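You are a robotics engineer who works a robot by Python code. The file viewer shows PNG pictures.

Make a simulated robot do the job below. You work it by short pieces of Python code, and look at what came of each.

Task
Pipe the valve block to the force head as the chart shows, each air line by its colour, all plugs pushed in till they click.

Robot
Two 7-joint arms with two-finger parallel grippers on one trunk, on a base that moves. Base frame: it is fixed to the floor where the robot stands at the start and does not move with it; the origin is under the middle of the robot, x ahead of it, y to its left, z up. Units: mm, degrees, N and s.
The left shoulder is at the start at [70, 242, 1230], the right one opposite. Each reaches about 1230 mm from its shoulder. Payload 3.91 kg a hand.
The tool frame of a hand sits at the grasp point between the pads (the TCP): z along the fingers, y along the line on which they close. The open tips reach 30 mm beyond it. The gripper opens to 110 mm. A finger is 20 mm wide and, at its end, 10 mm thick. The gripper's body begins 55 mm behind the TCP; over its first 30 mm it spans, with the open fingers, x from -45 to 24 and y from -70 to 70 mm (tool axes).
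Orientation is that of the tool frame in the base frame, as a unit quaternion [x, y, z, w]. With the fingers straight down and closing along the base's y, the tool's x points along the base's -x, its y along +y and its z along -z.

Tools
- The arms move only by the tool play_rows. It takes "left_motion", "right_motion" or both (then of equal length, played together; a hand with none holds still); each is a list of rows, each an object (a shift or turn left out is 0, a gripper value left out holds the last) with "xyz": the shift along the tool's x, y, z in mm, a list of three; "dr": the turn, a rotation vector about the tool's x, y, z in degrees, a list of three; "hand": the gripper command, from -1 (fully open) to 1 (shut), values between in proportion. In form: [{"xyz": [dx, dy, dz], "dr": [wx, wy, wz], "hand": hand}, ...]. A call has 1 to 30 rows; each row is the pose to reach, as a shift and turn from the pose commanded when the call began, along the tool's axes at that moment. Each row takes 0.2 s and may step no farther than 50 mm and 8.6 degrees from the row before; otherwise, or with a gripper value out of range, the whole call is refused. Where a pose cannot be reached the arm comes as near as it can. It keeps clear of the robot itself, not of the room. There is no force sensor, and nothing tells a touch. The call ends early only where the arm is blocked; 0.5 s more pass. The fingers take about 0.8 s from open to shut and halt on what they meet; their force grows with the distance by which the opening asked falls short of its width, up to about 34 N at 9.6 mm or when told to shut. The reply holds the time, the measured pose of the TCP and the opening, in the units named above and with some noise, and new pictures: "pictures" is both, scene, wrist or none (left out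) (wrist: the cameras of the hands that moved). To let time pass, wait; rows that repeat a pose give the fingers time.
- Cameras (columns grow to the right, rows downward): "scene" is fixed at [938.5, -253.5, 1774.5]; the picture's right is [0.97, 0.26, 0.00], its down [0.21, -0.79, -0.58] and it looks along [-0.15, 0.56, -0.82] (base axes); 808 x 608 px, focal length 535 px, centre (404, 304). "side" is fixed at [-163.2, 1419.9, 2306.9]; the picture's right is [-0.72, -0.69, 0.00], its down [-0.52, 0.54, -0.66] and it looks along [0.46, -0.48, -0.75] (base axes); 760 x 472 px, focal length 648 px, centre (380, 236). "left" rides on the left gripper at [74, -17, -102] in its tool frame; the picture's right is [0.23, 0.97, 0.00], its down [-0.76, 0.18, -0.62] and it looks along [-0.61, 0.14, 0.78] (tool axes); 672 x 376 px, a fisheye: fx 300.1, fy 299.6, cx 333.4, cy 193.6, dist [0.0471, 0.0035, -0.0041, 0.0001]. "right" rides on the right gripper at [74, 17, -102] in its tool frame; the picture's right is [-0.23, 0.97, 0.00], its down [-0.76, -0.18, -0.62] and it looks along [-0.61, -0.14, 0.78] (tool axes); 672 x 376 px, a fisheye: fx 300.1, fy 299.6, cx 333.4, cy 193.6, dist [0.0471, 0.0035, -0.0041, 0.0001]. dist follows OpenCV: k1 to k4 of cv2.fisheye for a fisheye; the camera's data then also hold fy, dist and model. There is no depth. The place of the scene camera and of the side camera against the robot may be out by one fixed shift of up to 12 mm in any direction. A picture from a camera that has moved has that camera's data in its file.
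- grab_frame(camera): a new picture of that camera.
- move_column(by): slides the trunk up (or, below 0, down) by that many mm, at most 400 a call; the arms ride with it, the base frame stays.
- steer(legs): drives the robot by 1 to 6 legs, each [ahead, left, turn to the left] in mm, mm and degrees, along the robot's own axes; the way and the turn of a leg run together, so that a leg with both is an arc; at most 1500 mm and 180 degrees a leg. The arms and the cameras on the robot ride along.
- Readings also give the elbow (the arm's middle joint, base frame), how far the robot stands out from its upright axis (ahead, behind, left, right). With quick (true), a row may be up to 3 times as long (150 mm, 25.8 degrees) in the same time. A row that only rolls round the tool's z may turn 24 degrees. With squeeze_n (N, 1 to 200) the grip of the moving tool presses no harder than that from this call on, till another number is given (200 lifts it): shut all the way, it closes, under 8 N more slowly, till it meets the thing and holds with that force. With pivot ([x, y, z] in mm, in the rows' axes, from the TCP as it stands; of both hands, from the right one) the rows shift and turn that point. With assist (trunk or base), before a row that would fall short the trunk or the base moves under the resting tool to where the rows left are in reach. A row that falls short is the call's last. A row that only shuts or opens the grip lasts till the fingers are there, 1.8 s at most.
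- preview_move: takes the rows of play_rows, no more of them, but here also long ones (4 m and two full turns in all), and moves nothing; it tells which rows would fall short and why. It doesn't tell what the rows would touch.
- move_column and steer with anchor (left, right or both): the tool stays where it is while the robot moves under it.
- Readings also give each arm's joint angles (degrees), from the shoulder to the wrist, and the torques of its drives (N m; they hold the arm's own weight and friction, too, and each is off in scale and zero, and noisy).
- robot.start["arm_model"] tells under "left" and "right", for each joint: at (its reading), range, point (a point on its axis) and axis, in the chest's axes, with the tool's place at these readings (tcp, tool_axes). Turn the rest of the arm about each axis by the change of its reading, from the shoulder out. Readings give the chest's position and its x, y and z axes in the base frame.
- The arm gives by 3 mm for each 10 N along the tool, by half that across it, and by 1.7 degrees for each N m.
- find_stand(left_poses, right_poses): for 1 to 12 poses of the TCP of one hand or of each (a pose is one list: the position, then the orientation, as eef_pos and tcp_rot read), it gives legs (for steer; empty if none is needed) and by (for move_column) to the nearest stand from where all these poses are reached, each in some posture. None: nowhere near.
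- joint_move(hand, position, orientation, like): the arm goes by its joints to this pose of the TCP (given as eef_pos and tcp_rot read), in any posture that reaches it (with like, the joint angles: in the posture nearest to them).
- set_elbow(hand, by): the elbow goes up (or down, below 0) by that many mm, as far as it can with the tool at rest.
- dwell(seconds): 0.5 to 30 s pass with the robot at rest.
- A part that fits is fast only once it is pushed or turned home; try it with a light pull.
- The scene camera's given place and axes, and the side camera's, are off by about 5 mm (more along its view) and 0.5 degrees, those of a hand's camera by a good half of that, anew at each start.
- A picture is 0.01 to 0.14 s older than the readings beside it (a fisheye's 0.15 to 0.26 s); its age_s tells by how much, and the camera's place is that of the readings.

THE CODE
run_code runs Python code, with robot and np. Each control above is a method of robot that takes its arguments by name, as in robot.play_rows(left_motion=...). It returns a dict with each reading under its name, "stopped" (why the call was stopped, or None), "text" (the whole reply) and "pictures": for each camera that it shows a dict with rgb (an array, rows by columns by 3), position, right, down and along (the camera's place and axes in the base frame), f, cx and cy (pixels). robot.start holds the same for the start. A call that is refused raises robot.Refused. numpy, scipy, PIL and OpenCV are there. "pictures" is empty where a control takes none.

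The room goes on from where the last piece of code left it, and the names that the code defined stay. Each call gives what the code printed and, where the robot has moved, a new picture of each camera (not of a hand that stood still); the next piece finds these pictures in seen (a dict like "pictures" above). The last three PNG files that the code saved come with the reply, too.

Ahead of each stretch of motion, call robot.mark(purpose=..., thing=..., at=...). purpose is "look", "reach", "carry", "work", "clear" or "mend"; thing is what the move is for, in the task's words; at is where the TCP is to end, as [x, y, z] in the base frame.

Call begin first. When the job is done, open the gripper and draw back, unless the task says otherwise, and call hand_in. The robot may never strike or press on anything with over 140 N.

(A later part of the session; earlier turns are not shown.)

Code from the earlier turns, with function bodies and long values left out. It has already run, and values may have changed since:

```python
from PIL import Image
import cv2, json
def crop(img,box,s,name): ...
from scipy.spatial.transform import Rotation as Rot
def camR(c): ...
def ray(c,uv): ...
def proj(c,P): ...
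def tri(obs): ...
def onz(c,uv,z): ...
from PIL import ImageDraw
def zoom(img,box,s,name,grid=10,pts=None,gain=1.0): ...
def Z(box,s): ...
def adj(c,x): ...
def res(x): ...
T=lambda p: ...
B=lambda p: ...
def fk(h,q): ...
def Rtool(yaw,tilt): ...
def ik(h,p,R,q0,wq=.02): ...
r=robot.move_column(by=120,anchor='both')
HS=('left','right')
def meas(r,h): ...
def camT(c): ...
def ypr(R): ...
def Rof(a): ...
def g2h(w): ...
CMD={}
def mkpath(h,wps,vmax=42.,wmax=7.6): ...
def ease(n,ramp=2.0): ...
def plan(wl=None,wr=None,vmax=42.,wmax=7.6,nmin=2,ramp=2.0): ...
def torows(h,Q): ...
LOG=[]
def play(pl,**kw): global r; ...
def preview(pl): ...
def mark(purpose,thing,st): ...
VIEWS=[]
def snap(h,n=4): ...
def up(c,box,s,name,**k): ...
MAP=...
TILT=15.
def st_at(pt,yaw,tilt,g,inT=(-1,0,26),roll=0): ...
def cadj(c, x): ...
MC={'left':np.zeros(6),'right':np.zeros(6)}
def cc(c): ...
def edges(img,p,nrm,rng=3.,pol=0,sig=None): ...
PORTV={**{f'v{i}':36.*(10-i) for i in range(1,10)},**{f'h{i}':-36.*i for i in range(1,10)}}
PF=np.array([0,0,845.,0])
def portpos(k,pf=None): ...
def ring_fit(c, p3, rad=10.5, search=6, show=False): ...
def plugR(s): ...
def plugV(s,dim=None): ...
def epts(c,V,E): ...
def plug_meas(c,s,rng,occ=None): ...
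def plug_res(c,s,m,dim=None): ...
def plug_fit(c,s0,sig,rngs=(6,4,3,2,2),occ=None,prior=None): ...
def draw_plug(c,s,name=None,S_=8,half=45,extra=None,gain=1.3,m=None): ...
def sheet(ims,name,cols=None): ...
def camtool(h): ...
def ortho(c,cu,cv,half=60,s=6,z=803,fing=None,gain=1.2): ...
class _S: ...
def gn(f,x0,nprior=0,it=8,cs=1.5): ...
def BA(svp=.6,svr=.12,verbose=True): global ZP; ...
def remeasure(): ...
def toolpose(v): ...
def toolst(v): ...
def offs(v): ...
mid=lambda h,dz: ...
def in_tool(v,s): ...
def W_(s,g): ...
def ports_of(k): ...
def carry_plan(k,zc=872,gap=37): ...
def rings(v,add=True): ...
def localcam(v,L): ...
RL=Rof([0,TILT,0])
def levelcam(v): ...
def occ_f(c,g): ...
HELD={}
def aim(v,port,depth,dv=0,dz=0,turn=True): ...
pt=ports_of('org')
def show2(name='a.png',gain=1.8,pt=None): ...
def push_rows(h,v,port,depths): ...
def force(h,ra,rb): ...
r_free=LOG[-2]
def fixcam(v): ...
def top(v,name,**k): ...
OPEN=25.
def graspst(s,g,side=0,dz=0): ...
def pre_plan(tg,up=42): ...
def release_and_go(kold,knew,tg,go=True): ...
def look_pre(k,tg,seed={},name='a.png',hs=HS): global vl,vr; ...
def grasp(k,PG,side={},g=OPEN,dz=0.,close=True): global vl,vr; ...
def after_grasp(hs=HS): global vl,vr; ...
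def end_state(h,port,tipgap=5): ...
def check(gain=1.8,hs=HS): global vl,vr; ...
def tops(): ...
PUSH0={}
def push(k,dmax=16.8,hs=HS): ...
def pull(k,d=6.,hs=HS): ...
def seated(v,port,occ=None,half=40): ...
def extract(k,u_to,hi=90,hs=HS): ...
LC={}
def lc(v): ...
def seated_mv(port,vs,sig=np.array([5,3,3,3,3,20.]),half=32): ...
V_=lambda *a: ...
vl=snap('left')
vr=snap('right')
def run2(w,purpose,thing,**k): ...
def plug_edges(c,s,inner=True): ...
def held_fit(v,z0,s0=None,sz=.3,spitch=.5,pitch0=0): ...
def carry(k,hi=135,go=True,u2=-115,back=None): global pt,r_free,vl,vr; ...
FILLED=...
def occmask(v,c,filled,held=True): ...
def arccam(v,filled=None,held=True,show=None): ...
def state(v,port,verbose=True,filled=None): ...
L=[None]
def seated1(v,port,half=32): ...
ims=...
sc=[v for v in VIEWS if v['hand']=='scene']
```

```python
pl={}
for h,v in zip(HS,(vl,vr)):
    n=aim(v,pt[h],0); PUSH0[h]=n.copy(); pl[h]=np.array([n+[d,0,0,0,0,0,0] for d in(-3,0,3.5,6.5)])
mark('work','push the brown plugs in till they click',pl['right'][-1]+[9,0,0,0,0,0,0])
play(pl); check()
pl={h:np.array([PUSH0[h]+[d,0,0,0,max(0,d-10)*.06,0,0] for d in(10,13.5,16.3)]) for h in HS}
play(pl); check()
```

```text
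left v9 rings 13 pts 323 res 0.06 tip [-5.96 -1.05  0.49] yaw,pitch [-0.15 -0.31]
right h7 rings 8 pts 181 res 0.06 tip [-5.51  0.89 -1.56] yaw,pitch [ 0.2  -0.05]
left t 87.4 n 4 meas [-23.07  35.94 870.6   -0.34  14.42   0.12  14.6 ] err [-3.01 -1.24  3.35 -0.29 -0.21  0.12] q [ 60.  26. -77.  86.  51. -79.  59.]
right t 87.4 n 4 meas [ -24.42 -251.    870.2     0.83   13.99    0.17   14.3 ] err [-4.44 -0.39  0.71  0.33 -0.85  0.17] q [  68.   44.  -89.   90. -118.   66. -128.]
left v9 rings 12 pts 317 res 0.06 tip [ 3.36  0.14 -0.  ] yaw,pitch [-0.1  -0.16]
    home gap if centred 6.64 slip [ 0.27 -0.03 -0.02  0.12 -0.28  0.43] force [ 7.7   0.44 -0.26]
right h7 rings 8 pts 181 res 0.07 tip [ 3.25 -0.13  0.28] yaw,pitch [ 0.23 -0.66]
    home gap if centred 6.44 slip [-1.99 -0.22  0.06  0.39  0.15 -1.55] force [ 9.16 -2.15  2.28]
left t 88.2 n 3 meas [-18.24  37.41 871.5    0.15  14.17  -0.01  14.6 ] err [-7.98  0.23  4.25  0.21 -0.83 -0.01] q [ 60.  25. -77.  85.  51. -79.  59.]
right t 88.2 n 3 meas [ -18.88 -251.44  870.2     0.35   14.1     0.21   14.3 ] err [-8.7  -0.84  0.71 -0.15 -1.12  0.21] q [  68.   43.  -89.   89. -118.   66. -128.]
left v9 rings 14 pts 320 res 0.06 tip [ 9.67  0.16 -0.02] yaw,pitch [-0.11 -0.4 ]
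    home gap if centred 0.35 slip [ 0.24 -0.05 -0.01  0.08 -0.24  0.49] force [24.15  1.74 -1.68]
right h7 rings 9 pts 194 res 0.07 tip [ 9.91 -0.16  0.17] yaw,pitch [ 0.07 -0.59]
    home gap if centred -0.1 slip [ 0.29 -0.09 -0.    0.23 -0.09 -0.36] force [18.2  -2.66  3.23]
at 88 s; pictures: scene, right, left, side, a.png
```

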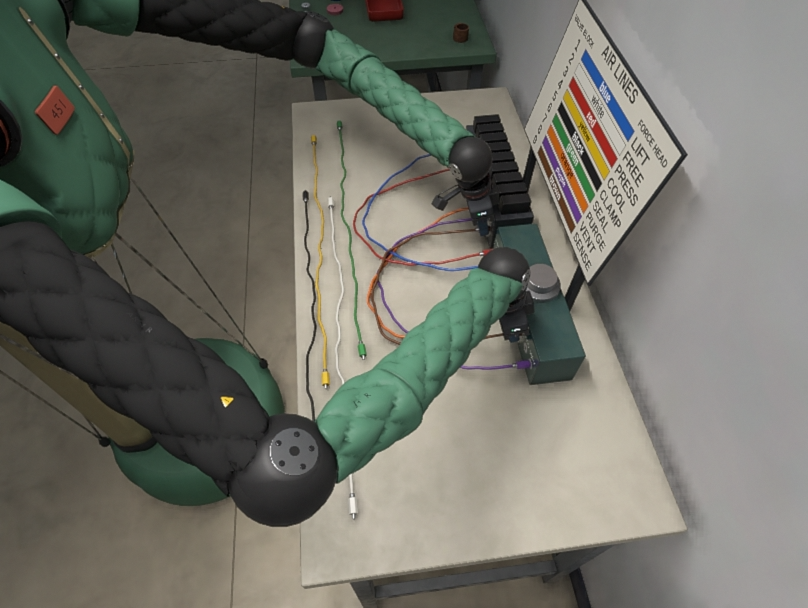

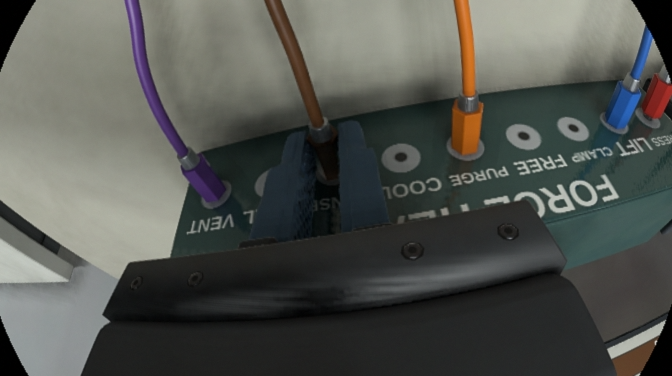

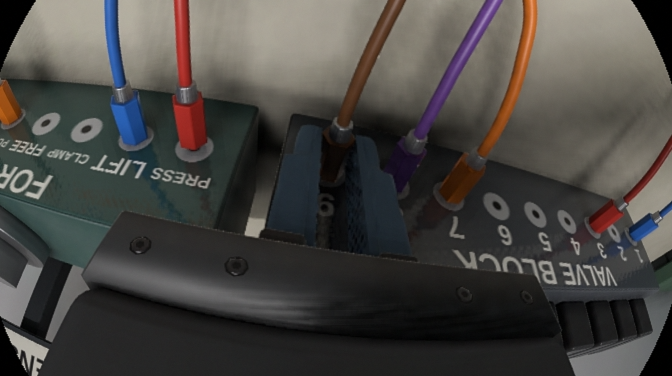

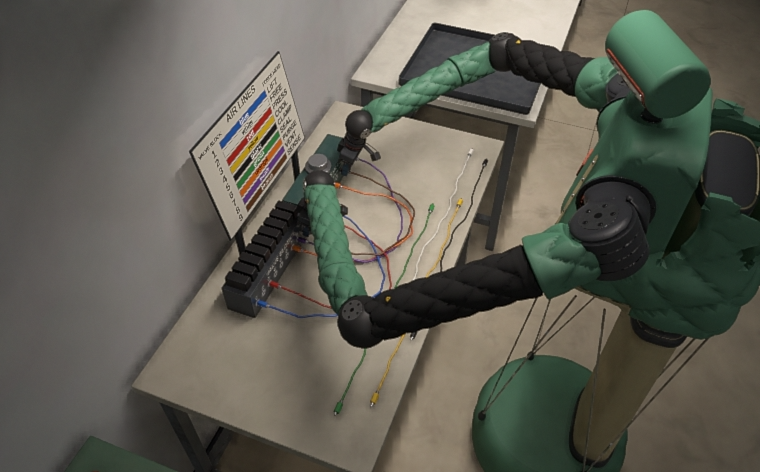

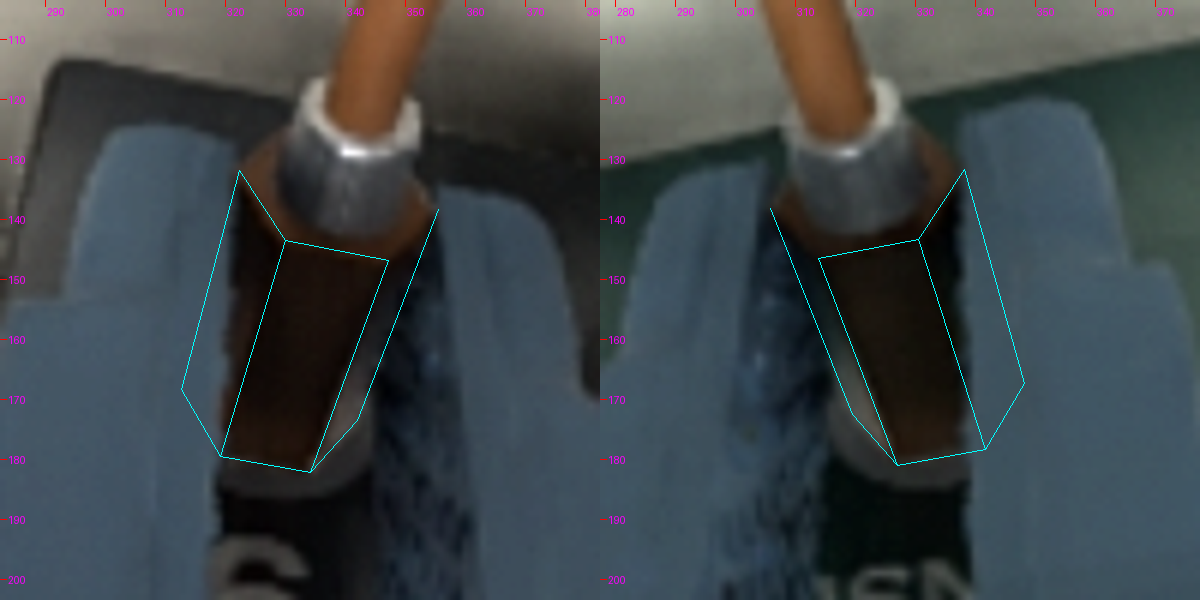

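```python
def settle(t=.5):
    global r
    r=robot.dwell(seconds=t); LOG.append(r)
def brief(hs=HS):
    global vl,vr
    for h in hs:
        v=snap(h)
        if h=='left': vl=v
        else: vr=v
        s=held_fit(v,HELD[h][2],s0=HELD[h],pitch0=HELD[h][4])[0]; tip,ang,_=state(v,pt[h],verbose=False)
        print(' ',h,'t',r['t'],'cmd depth',round(CMD[h][0]-PUSH0[h][0],1),'depth',round(tip[0],2),'lat',tip[1:],'ang',ang,'gap',round(10-tip[0]-1.1*tip[2],2),'slip',round(s[0]-HELD[h][0],2),'F',force(h,r_free,r).round(1),'u',meas(r,h)[0][0].round(1))
settle(); brief()
def to_depth(d,hs=HS,via=()):
    pl={h:np.array([PUSH0[h]+[x,0,0,0,0,0,0] for x in list(via)+[d[h] if isinstance(d,dict) else d]]) for h in hs}; play(pl)
mark('work','light pull on the brown plugs',PUSH0['right']+[6,0,0,0,0,0,0])
to_depth(6.,via=[11]); brief(); settle(); brief()
```

```text
left t 88.7 cmd depth 16.3 depth 9.67 lat [ 0.27 -0.01] ang [ 0.2  -0.43] gap 0.34 slip 0.27 F [26.5  1.  -2.5] u -18.2
  right t 88.7 cmd depth 16.3 depth 10.04 lat [-0.18  0.17] ang [ 0.05 -0.69] gap -0.22 slip 0.21 F [21.9 -1.5 -0.7] u -18.8
left t 89.3 n 2 meas [-18.56  37.44 871.2    0.17  14.73  -0.13  14.6 ] err [ 2.    0.25  3.95  0.22  0.11 -0.13] q [ 60.  26. -77.  86.  50. -79.  59.]
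right t 89.3 n 2 meas [ -19.27 -251.61  869.8     0.45   15.1     0.47   14.3 ] err [ 1.21 -1.    0.31 -0.05  0.25  0.47] q [  68.   44.  -89.   90. -119.   66. -128.]
  left t 89.3 cmd depth 6.0 depth 9.66 lat [0.25 0.11] ang [0.17 0.09] gap 0.21 slip 0.24 F [-5.   0.2 -4. ] u -18.6
  right t 89.3 cmd depth 6.0 depth 10.06 lat [-0.19  0.27] ang [-0.    0.13] gap -0.36 slip -0.07 F [-2.4 -2.7 -1.5] u -19.3
  left t 89.8 cmd depth 6.0 depth 9.57 lat [0.26 0.15] ang [0.19 0.57] gap 0.26 slip 0.22 F [-10.4   0.8   0.4] u -18.8
  right t 89.8 cmd depth 6.0 depth 10.03 lat [-0.17  0.33] ang [0.09 0.57] gap -0.4 slip 0.21 F [-11.   -2.5   4.6] u -19.1
at 90 s; pictures: scene, side
```

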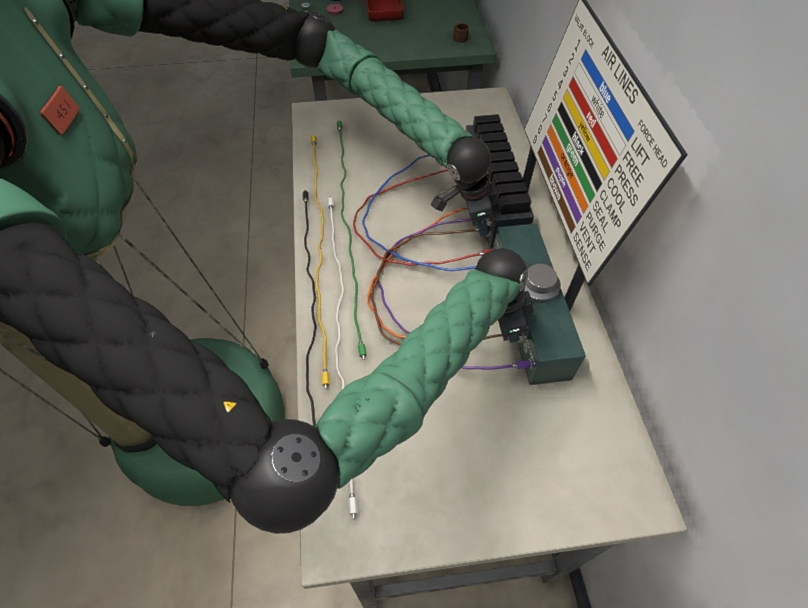

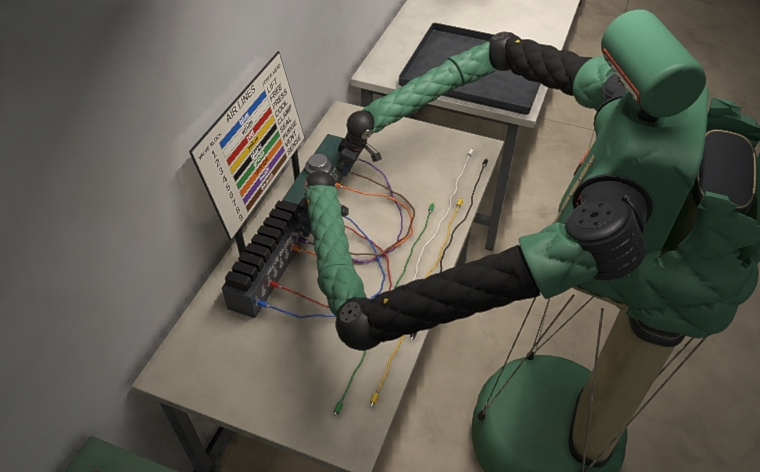

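```python
def letgo(k,d=10.3,hs=HS):
    pl={h:np.array([PUSH0[h]+[d,0,0,0,0,0,0]]*2+[W_(PUSH0[h]+[d,0,0,0,0,0,0],OPEN)]) for h in hs}
    mark('clear',f'let go of the {MAP[k][0]} plugs',pl[hs[-1]][-1]); play(pl)
letgo('brn')
vl=snap('left');vr=snap('right'); FILLED|={'v9','h7'}
for v in(vl,vr): LC[v['id']]=arccam(v,held=False)[0]
sheet([seated1(vl,'v9',40),seated1(vl,'v7',40),seated1(vl,'h2',40),seated1(vr,'h7',40),seated1(vr,'h5',40),seated1(vr,'h9',40)],'a.png',3)
```

```text
left t 90.9 n 3 meas [-16.39  37.19 869.2   -0.07  14.63  -0.08  24.5 ] err [-0.13  0.01  1.95 -0.01  0.   -0.08] q [ 60.  26. -78.  85.  51. -78.  59.]
right t 90.9 n 3 meas [ -18.61 -252.64  870.      0.51   14.78    0.05   24.3 ] err [-2.43 -2.03  0.51  0.   -0.07  0.05] q [  68.   43.  -89.   90. -119.   66. -128.]
99 v9 front [ 0.2   0.41 -0.69] [ 0.11 -0.95  0.11] score 26.0 0.16
99 v7 front [-2.47 -0.83  0.47] [-1.6   4.29 -1.71] score 32.7 0.18
99 h2 front [-0.94  0.21  0.1 ] [ 0.78  2.45 -1.56] score 29.9 0.16
100 h7 front [-0.02 -0.55 -0.73] [-0.3  -1.15 -0.05] score 22.3 0.24
100 h5 front [-0.8  -0.35 -0.08] [1.39 2.24 2.47] score 38.8 0.08
100 h9 front [-1.47  0.15 -0.15] [0.15 1.43 0.86] score 29.1 0.15
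at 91 s; pictures: scene, right, left, side, a.png
```

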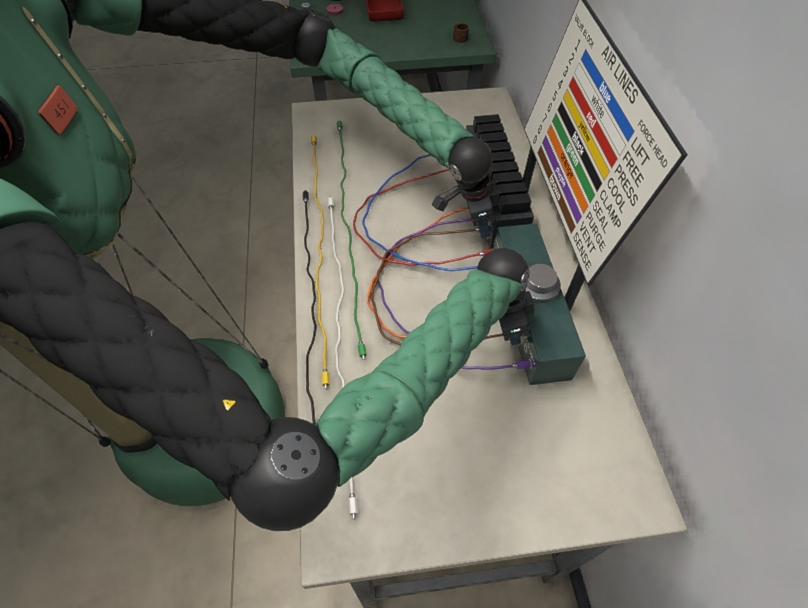

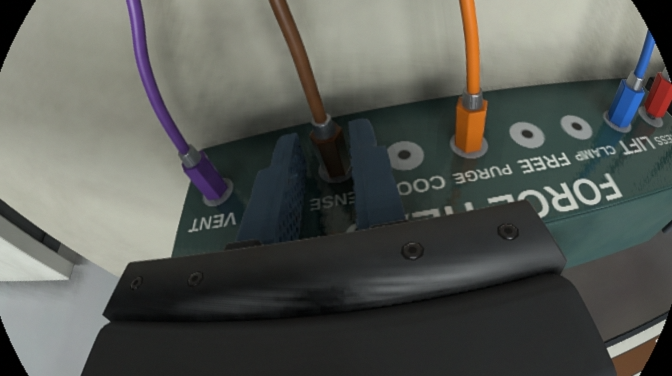

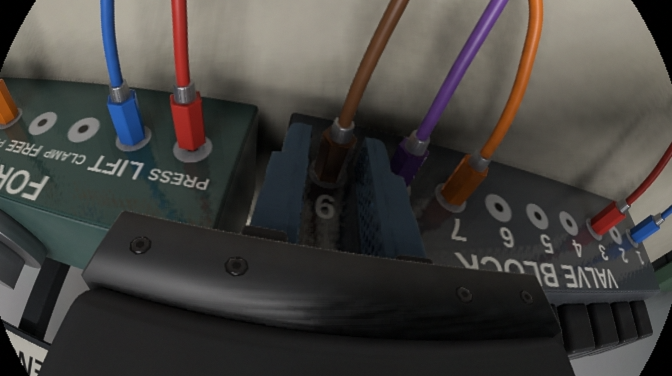

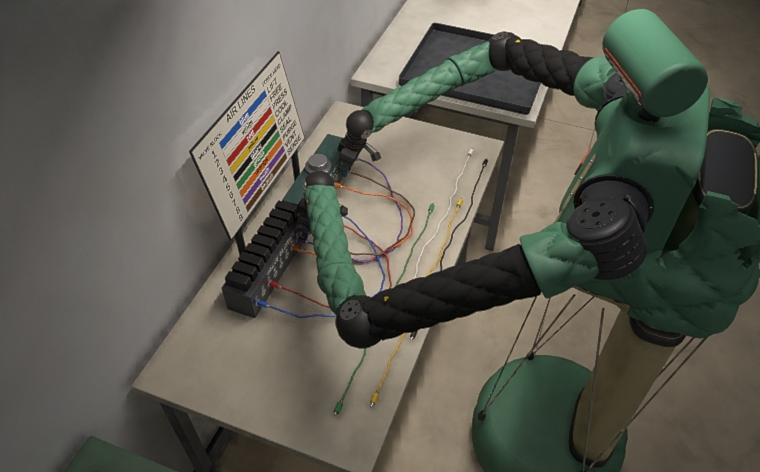

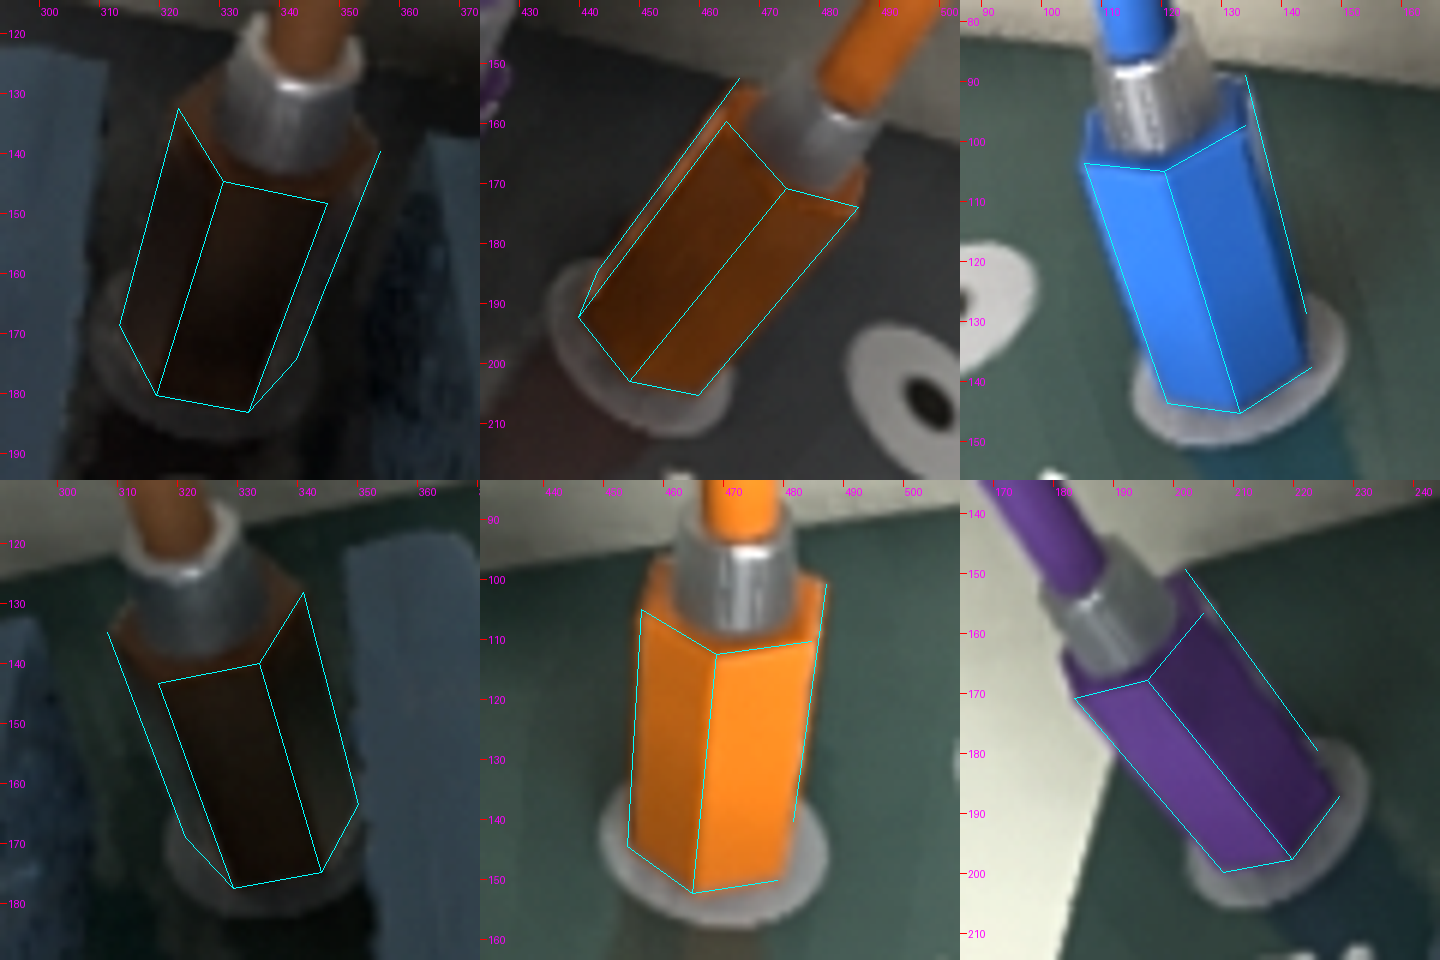

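```python
def truetool(v,held=False):
    c=arccam(v,held=held)[0]; LC[v['id']]=c; h=v['hand']; ct=cadj(camtool(h),MC[h]); R=camR(c).T@camR(ct)
    return np.r_[c['position']-R@ct['position'],ypr(R)]
RT_=17.
def regrip_state(port,gap):
    ctr=portpos(port)+[-13-gap,0,-.6]; a=np.array([PF[3],RT_,0])
    return np.r_[ctr-Rof(a)@RL.T@[9.5,0,-24.5],a,OPEN]
def hop(targets,lift=26):
    w={}
    for h,(port,gap) in targets.items():
        v=vl if h=='left' else vr; o=truetool(v)-CMD[h][:6]; e=regrip_state(port,gap); e[:6]-=o; c=CMD[h]; print(h,'offset',o)
        up_=np.array([-5,0,lift,0,0,0,0.]); dv=np.array([0,np.sign(e[1]-c[1])*2,0,0,0,0,0])
        w[h]=[c+up_*.8,(c+e)/2+up_*1.2,e+up_*.8,e]; pt[h]=port
    far=max(abs(w[h][-1][1]-CMD[h][1]) for h in w)
    pl=plan(w.get('left'),w.get('right'),vmax=14 if far<80 else 24,ramp=1.5 if far<80 else 3)
    for h in pl: pl[h]=np.r_[pl[h],pl[h][-1:],pl[h][-1:]]
    mark('mend','plug in '+', '.join(PN(p) for p,_ in targets.values())+', not fully home',w[list(w)[-1]][-1]); play(pl); return look_open(list(targets))
HN={v[2]:v[3] for v in MAP.values()}
def PN(p): return 'port '+p[1] if p[0]=='v' else HN[int(p[1])]
def look_open(hs):
    global vl,vr,r_free
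    ims=[];out={};r_free=r
    for h in hs:
        v=snap(h)
        if h=='left': vl=v
        else: vr=v
        t=truetool(v); ims.append(seated1(v,pt[h],45)); 
        out[h]=Rot.from_euler('z',PF[3],degrees=True).as_matrix().T@(t[:3]+Rof(t[3:6])@RL.T@[9.5,0,-24.5]-portpos(pt[h])); print(h,'grip point against port',out[h],t[3:])
    sheet(ims,'a.png'); return out
gp=hop({'left':('v8',2.0)})
```

```text
left offset [-0.65 -0.54  1.73  0.11 -0.07 -0.05]
left t 93.0 n 10 meas [-22.81  74.34 870.     0.06  16.83   0.3   24.5 ] err [-1.16  1.04  2.91  0.05 -0.24  0.24] q [ 60.  30. -78.  89.  49. -77.  60.]
101 v8 front [-2.18 -0.72 -0.04] [-1.74  1.85 -0.6 ] score 23.3 0.24
left grip point against port [-14.63   0.85   1.87] [ 0.01 17.03  0.32]
at 93 s; pictures: scene, left, side, a.png
```

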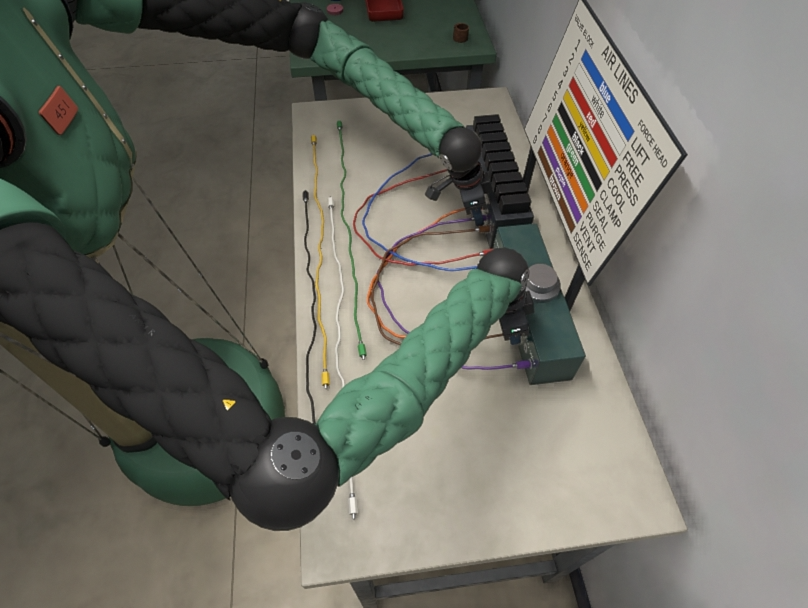

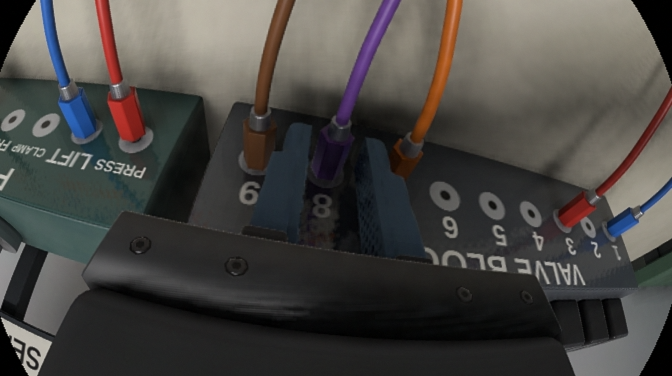

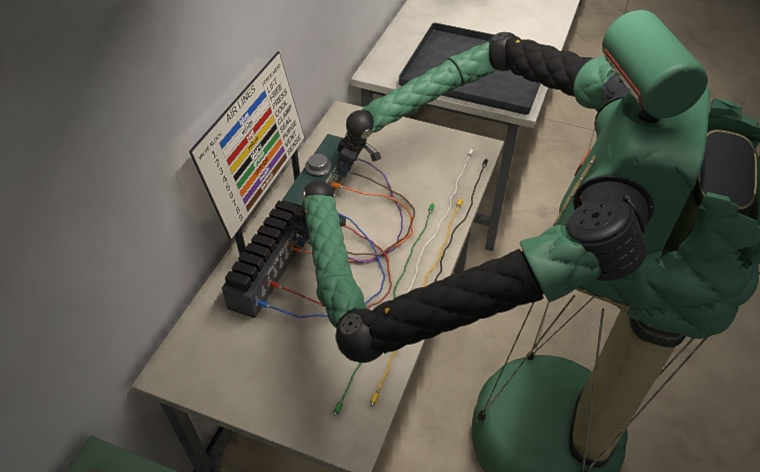

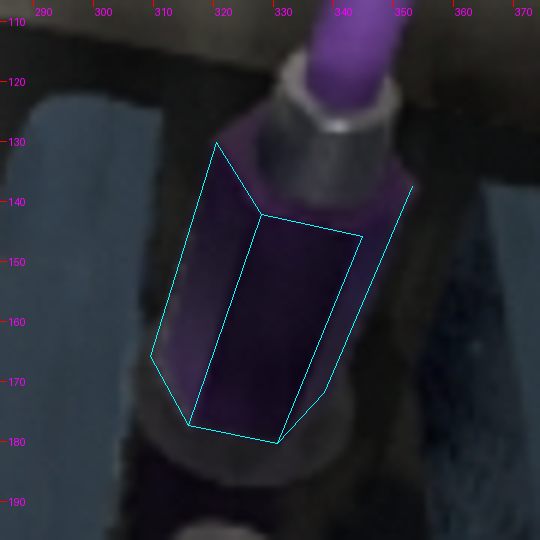

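```python
def regrip(gp,gaps):
    global vl,vr
    pl={}
    for h,g in gp.items():
        e=CMD[h].copy(); e[:3]+=np.array([-13-gaps[h],0,-.6])-g; pl[h]=np.array([e,e,W_(e,0),W_(e,0)])
    play(pl); ims=[]
    for h in gp:
        v=snap(h)
        if h=='left': vl=v
        else: vr=v
        t=truetool(v); Rw=Rof(t[3:6])@RL.T; ctr=Rw.T@(portpos(pt[h])+[-13-gaps[h],0,-.5]-t[:3])
        s,m,e,c=held_fit(v,ctr[2],sz=.1,pitch0=2.2-(t[4]-TILT)); HELD[h]=s; ims.append(draw_plug(c,s,m=m,gain=1.7,S_=6))
        tip,ang,_=state(v,pt[h]); PUSH0[h]=CMD[h].copy(); PUSH0[h][0]-=tip[0]; print(h,'expected',ctr,'held',s,'F',force(h,r_free,r))
    sheet(ims,'a.png')
FILLED-={'v8'}
regrip(gp,{'left':2.0})
d0=CMD['left'][0]-PUSH0['left'][0]
mark('mend','light pull on the plug in port 8',CMD['left']-[3.5,0,0,0,0,0,0])
to_depth(d0-3.5,hs=['left']); settle(); brief(['left'])
```

```text
left t 94.2 n 4 meas [-23.74  72.89 867.4   -0.06  17.3    0.34  14.6 ] err [-1.72  0.43  2.78 -0.07  0.23  0.29] q [ 60.  29. -78.  89.  48. -77.  60.]
left v8 rings 12 pts 277 res 0.06 tip [ 8.34 -0.04  0.52] yaw,pitch [0.15 2.49]
left expected [ 11.44   0.29 -23.8 ] held [ 11.8    0.16 -23.79   0.15   0.2    2.23] F [ 0.58 -0.09  0.61]
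left t 94.7 n 1 meas [-23.83  72.92 867.4   -0.03  17.54   0.29  14.6 ] err [ 1.69  0.47  2.78 -0.04  0.47  0.24] q [ 59.  30. -78.  89.  48. -77.  60.]
  left t 95.2 cmd depth 4.8 depth 8.32 lat [0.02 0.51] ang [0.2 2.7] gap 1.12 slip -0.01 F [-7.7 -1.8  2.9] u -23.8
at 95 s; pictures: scene, left, side, a.png
```

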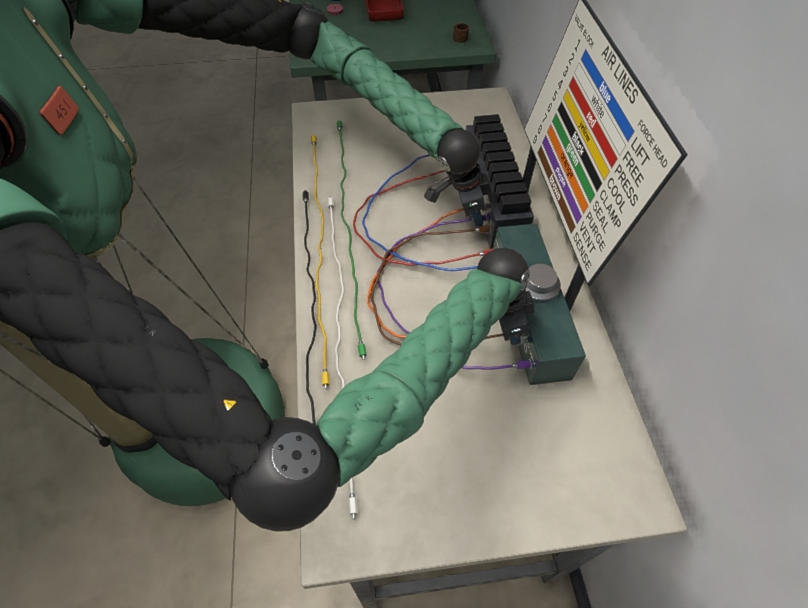

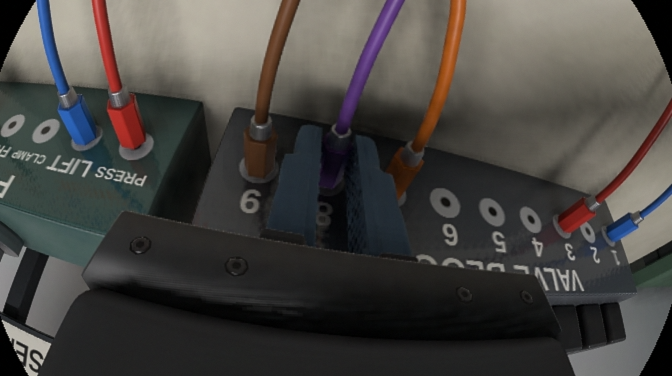

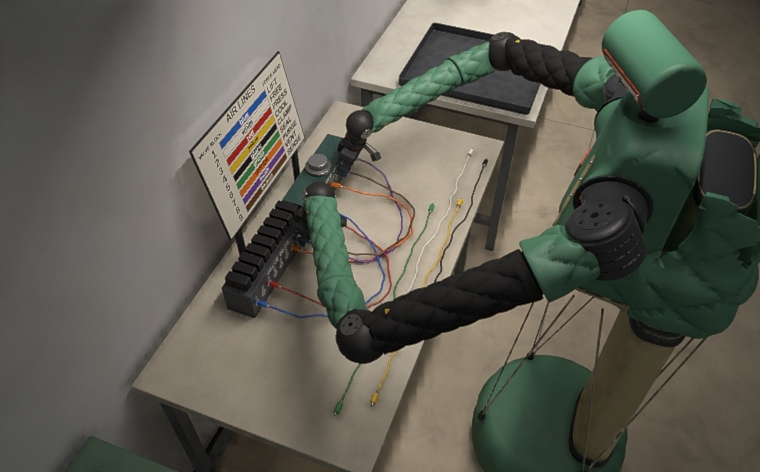

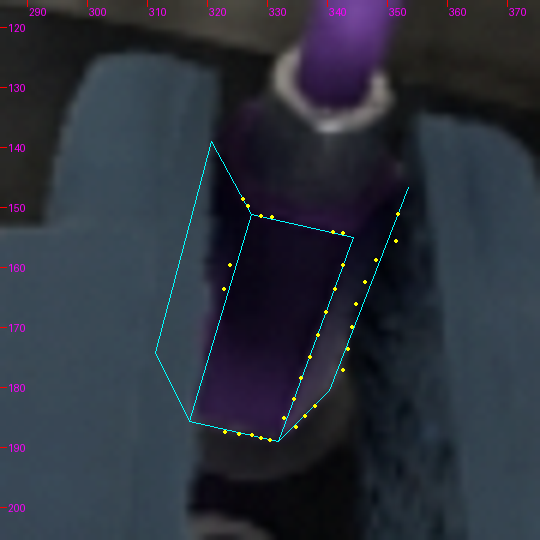

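```python
mark('mend','draw the plug in port 8 clear',PUSH0['left']+[-3,0,0,0,0,0,0])
to_depth(2.8,hs=['left']); settle(); brief(['left'])
to_depth(0.,hs=['left']); settle(); brief(['left'])
```

```text
left t 95.7 n 1 meas [-26.44  72.37 866.4    0.06  17.91   0.43  14.6 ] err [ 1.12 -0.08  1.78  0.05  0.84  0.38] q [ 59.  30. -78.  90.  48. -77.  60.]
  left t 96.2 cmd depth 2.8 depth 7.13 lat [0.07 0.46] ang [0.15 3.04] gap 2.36 slip 0.1 F [-11.7  -0.6   2.3] u -26.8
left t 97.4 n 1 meas [-31.98  71.52 867.3    0.04  17.32   0.44  14.6 ] err [-1.62 -0.93  2.68  0.03  0.25  0.38] q [ 59.  30. -78.  90.  48. -77.  60.]
  left t 97.9 cmd depth 0.0 depth 0.2 lat [-0.06  0.08] ang [0.14 2.45] gap 9.71 slip 0.09 F [ 0.3 -0.1  0.2] u -32.0
at 98 s; pictures: scene, left, side
```

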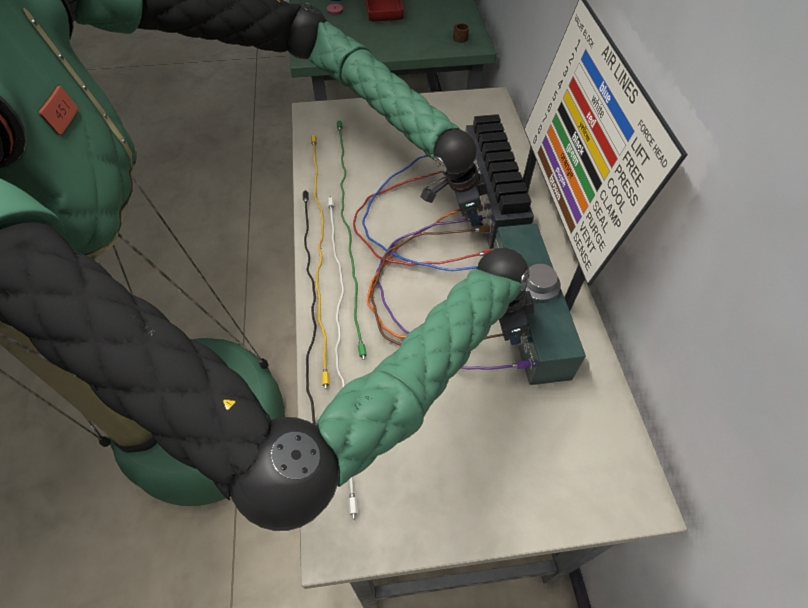

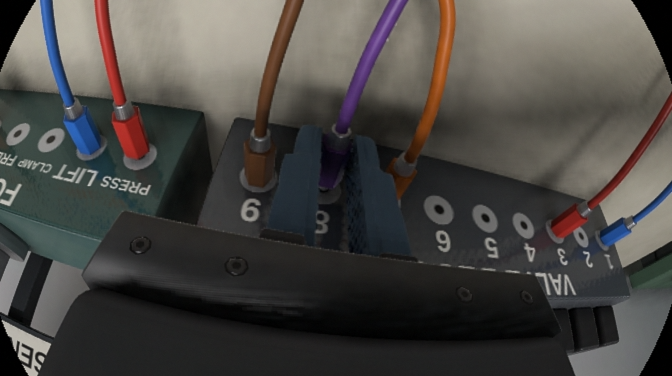

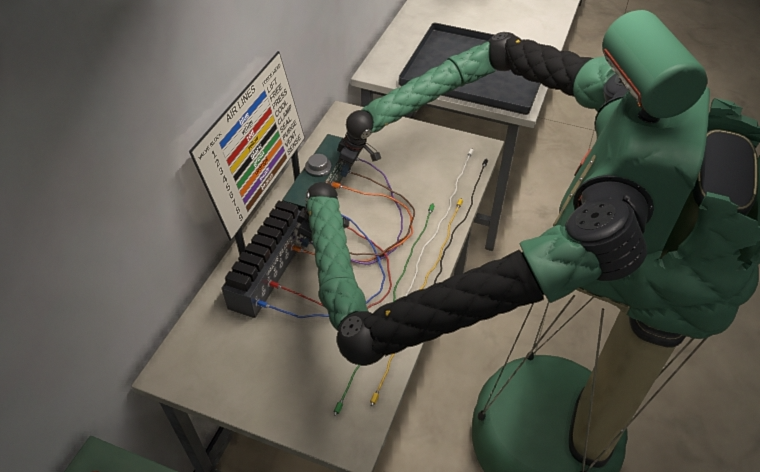

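```python
n=aim(vl,'v8',0,turn=False); PUSH0['left']=n.copy()
mark('mend','press the plug in port 8 home',n+[16,0,0,0,0,0,0])
def step(d,h='left',dt=0):
    q=PUSH0[h]+[d,0,0,0,dt,0,0]; play({h:np.array([q,q,q,q])}); brief([h])
for d,dt in((4.5,-.7),(7,-1.2),(9,-1.5),(11,-1.5),(13,-1.5),(15,-1.5),(17,-1.4)): step(d,dt=dt)
```

```text
left v8 rings 12 pts 287 res 0.06 tip [ 0.2  -0.06  0.08] yaw,pitch [0.14 2.45]
left t 98.8 n 4 meas [-27.9   72.22 867.2   -0.05  16.08   0.11  14.6 ] err [-1.84 -0.29  2.66 -0.05 -0.29  0.05] q [ 59.  30. -77.  89.  49. -78.  59.]
  left t 98.8 cmd depth 4.5 depth 3.66 lat [ 0.02 -0.01] ang [0.14 1.37] gap 6.35 slip 0.07 F [ 5.7 -0.5  2.4] u -27.9
left t 99.7 n 4 meas [-26.03  71.78 868.1   -0.08  15.62   0.2   14.6 ] err [-2.47 -0.73  3.56 -0.09 -0.25  0.15] q [ 59.  29. -77.  88.  50. -78.  59.]
  left t 99.7 cmd depth 7.0 depth 5.18 lat [ 0.04 -0.04] ang [0.13 0.79] gap 4.87 slip 0.16 F [11.8 -0.4  0.1] u -26.0
left t 100.6 n 4 meas [-23.98  72.55 868.     0.01  15.31   0.37  14.6 ] err [-2.42  0.04  3.46  0.   -0.26  0.32] q [ 60.  29. -77.  88.  50. -78.  58.]
  left t 100.6 cmd depth 9.0 depth 7.5 lat [ 0.11 -0.05] ang [0.06 0.47] gap 2.55 slip 0.07 F [10.5  0.6 -2.5] u -24.0
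left t 101.5 n 4 meas [-21.66  72.68 869.8    0.01  15.31   0.37  14.6 ] err [-2.1   0.17  5.26  0.   -0.26  0.32] q [ 60.  29. -77.  88.  50. -78.  58.]
  left t 101.5 cmd depth 11.0 depth 9.63 lat [0.13 0.01] ang [0.03 0.41] gap 0.36 slip -0.03 F [10.4  1.8 -1.5] u -21.7
left t 102.4 n 4 meas [-21.25  72.62 870.     0.11  14.82   0.33  14.6 ] err [-3.69  0.11  5.46  0.1  -0.75  0.28] q [ 60.  29. -77.  87.  51. -78.  58.]
  left t 102.4 cmd depth 13.0 depth 9.82 lat [ 0.14 -0.01] ang [0.12 0.13] gap 0.19 slip -0.07 F [18.3 -1.  -1.9] u -21.3
left t 103.3 n 4 meas [-22.02  73.37 870.    -0.12  14.47   0.31  14.6 ] err [-6.46  0.86  5.46 -0.12 -1.1   0.26] q [ 60.  29. -77.  87.  51. -78.  58.]
  left t 103.3 cmd depth 15.0 depth 9.85 lat [ 0.17 -0.07] ang [ 0.09 -0.33] gap 0.22 slip -0.11 F [26.8 -1.  -4.6] u -22.0
left t 104.2 n 4 meas [-19.77  73.85 868.9   -0.15  14.12   0.38  14.6 ] err [-6.21  1.34  4.36 -0.15 -1.55  0.33] q [ 60.  28. -77.  86.  51. -78.  58.]
  left t 104.2 cmd depth 17.0 depth 10.4 lat [ 0.17 -0.15] ang [ 0.13 -0.53] gap -0.24 slip -0.53 F [31.9 -2.  -2.6] u -19.8
at 104 s; pictures: scene, left, side
```

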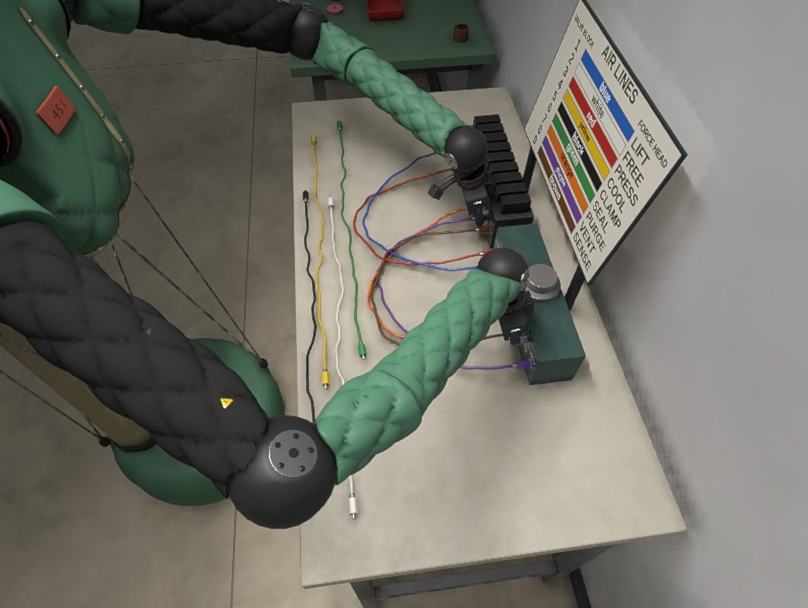

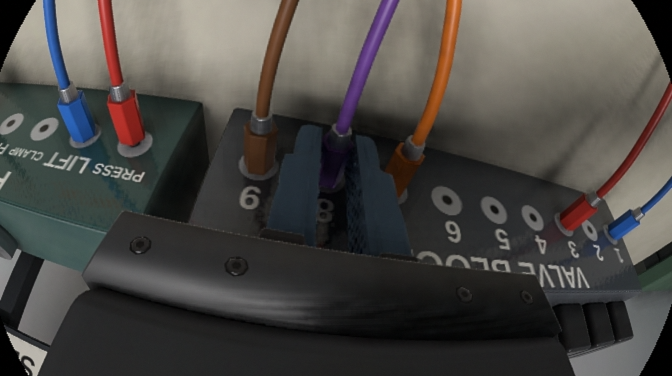

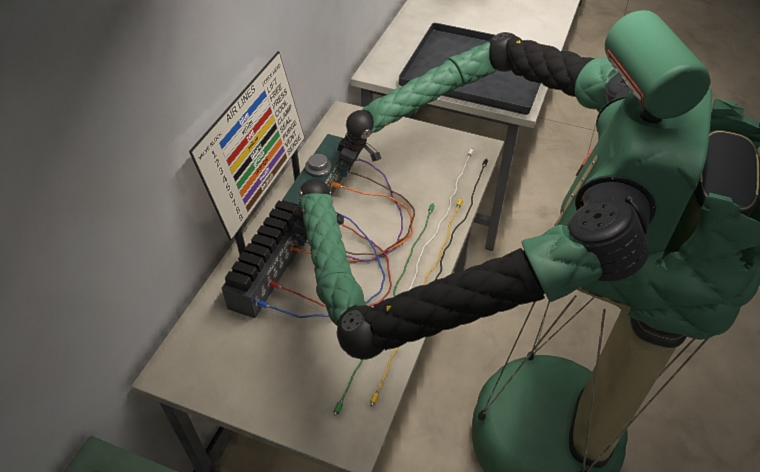

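```python
HELD['left'][0]-=.53; PUSH0['left'][0]+=.53; PUSH0['left'][4]-=1.5
def lightpull(d,hs=HS,purpose='work',thing=''):
    pl={}
    for h in hs:
        x=d[h] if isinstance(d,dict) else d
        pl[h]=np.array([PUSH0[h]+[y,0,0,0,0,0,0] for y in(11,x,x,x)])
    mark(purpose,'light pull on '+thing,pl[hs[-1]][-1]); play(pl); brief(hs)
lightpull(6.6,['left'],'mend','the plug in port 8')
def letgo(thing,d=9.7,hs=HS):
    pl={h:np.array([PUSH0[h]+[d,0,0,0,0,0,0],W_(PUSH0[h]+[d,0,0,0,0,0,0],OPEN)]) for h in hs}
    mark('clear','let go of '+thing,pl[hs[-1]][-1]); play(pl)
    for h in hs: FILLED.add(pt[h])
letgo('the plug in port 8',9.3,['left']); _=look_open(['left'])
```

```text
left t 105.1 n 4 meas [-21.33  73.73 868.5    0.02  15.64   0.3   14.6 ] err [2.1  1.22 3.96 0.01 0.07 0.25] q [ 59.  29. -77.  88.  50. -78.  59.]
  left t 105.1 cmd depth 6.6 depth 9.8 lat [0.2  0.03] ang [0.19 0.9 ] gap 0.16 slip -0.06 F [-4.6 -1.8 -0.5] u -21.3
left t 105.8 n 2 meas [-21.62  71.47 868.7    0.02  15.64   0.3   24.6 ] err [-0.88 -1.04  4.16  0.01  0.07  0.25] q [ 59.  29. -77.  88.  50. -78.  59.]
114 v8 front [0.09 0.23 0.  ] [0.5  1.95 3.82] score 22.5 0.23
left grip point against port [-15.24  -0.66  -1.12] [ 0.06 15.77  0.32]
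at 106 s; pictures: scene, left, side, a.png
```

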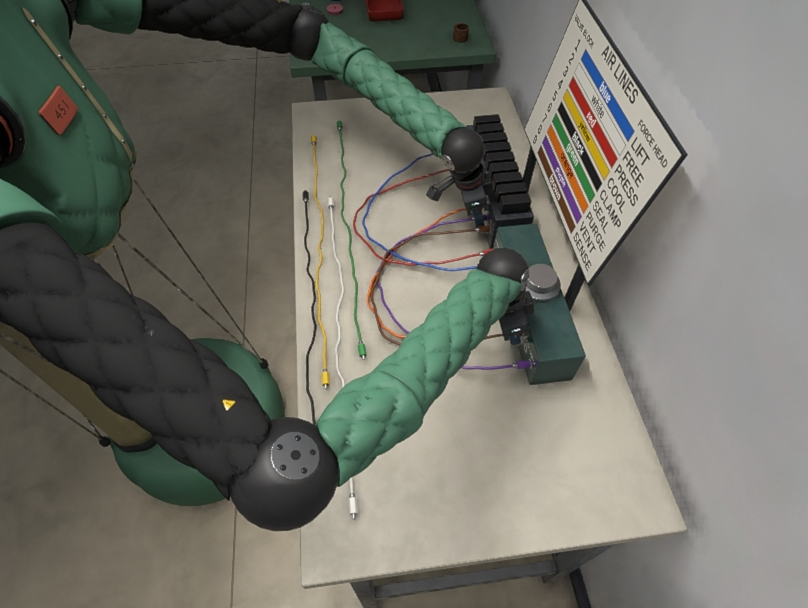

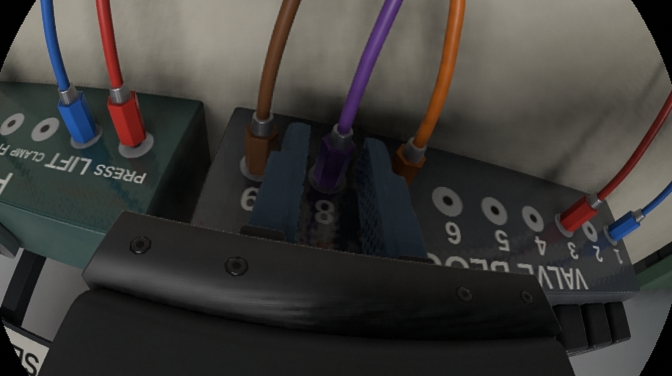

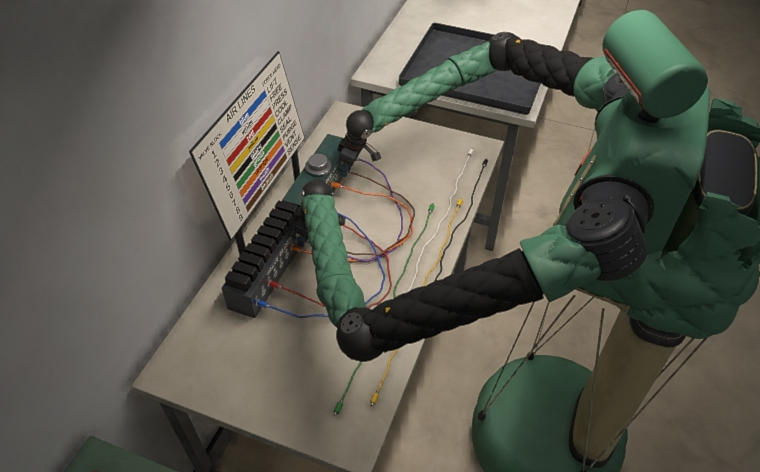

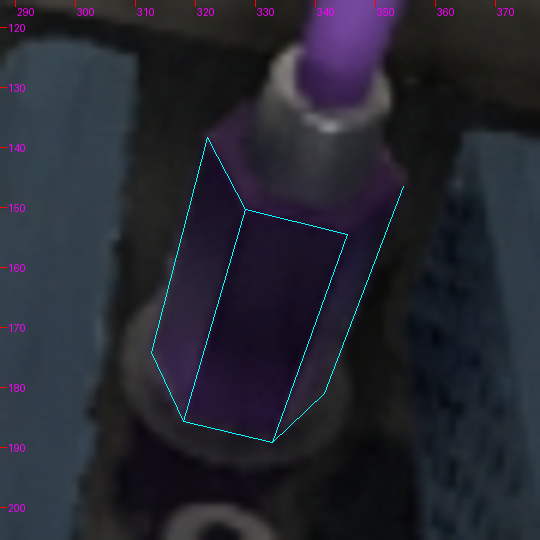

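```python
def hop(targets,lift=26):
    w={}
    for h,(port,gap) in targets.items():
        v=vl if h=='left' else vr; o=truetool(v)-CMD[h][:6]; o[2]=(o[2]+{'left':4.,'right':1.8}[h])/2; e=regrip_state(port,gap); e[:6]-=o; c=CMD[h]; print(h,'offset',o)
        up_=np.array([-5,0,lift,0,0,0,0.])
        w[h]=[c+up_*.8,(c+e)/2+up_*1.2,e+up_*.8,e]; pt[h]=port
    far=max(abs(w[h][-1][1]-CMD[h][1]) for h in w)
    pl=plan(w.get('left'),w.get('right'),vmax=14 if far<80 else 24,ramp=1.5 if far<80 else 3)
    for h in pl: pl[h]=np.r_[pl[h],pl[h][-1:],pl[h][-1:]]
    mark('mend','plug in '+', '.join(PN(p) for p,_ in targets.values())+', not fully home',w[list(w)[-1]][-1]); play(pl); return look_open(list(targets))
gp=hop({'left':('v7',2.0)})
sheet([seated1(vl,p,36) for p in('v9','h1','h2','v3','v1')],'b.png',3)
```

```text
left offset [-1.29 -0.58  3.99  0.05  0.2   0.27]
left t 107.9 n 10 meas [-21.73 110.02 868.4    0.1   16.5   -0.12  24.6 ] err [-0.65  0.69  3.57  0.03 -0.3   0.15] q [ 59.  32. -76.  90.  50. -76.  57.]
115 v7 front [-1.77 -0.46 -0.12] [-0.47  1.46 -1.51] score 24.7 0.26
left grip point against port [-14.27   1.15  -0.9 ] [ 0.12 16.61 -0.19]
115 v9 front [ 0.25 -0.1  -0.13] [ 0.73  1.33 -2.19] score 31.3 0.19
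115 h1 front [-3.57 -0.05 -0.13] [-0.61  1.66 -2.3 ] score 19.4 0.42
115 h2 front [-1.14 -0.    0.02] [0.77 1.86 1.88] score 40.0 0.18
115 v3 front [-2.37 -0.4   0.  ] [-1.58  2.18  0.3 ] score 46.3 0.14
115 v1 front [-2.3  -0.08 -0.06] [-1.84  0.97  0.38] score 42.6 0.24
at 108 s; pictures: scene, left, side, a.png, b.png
```

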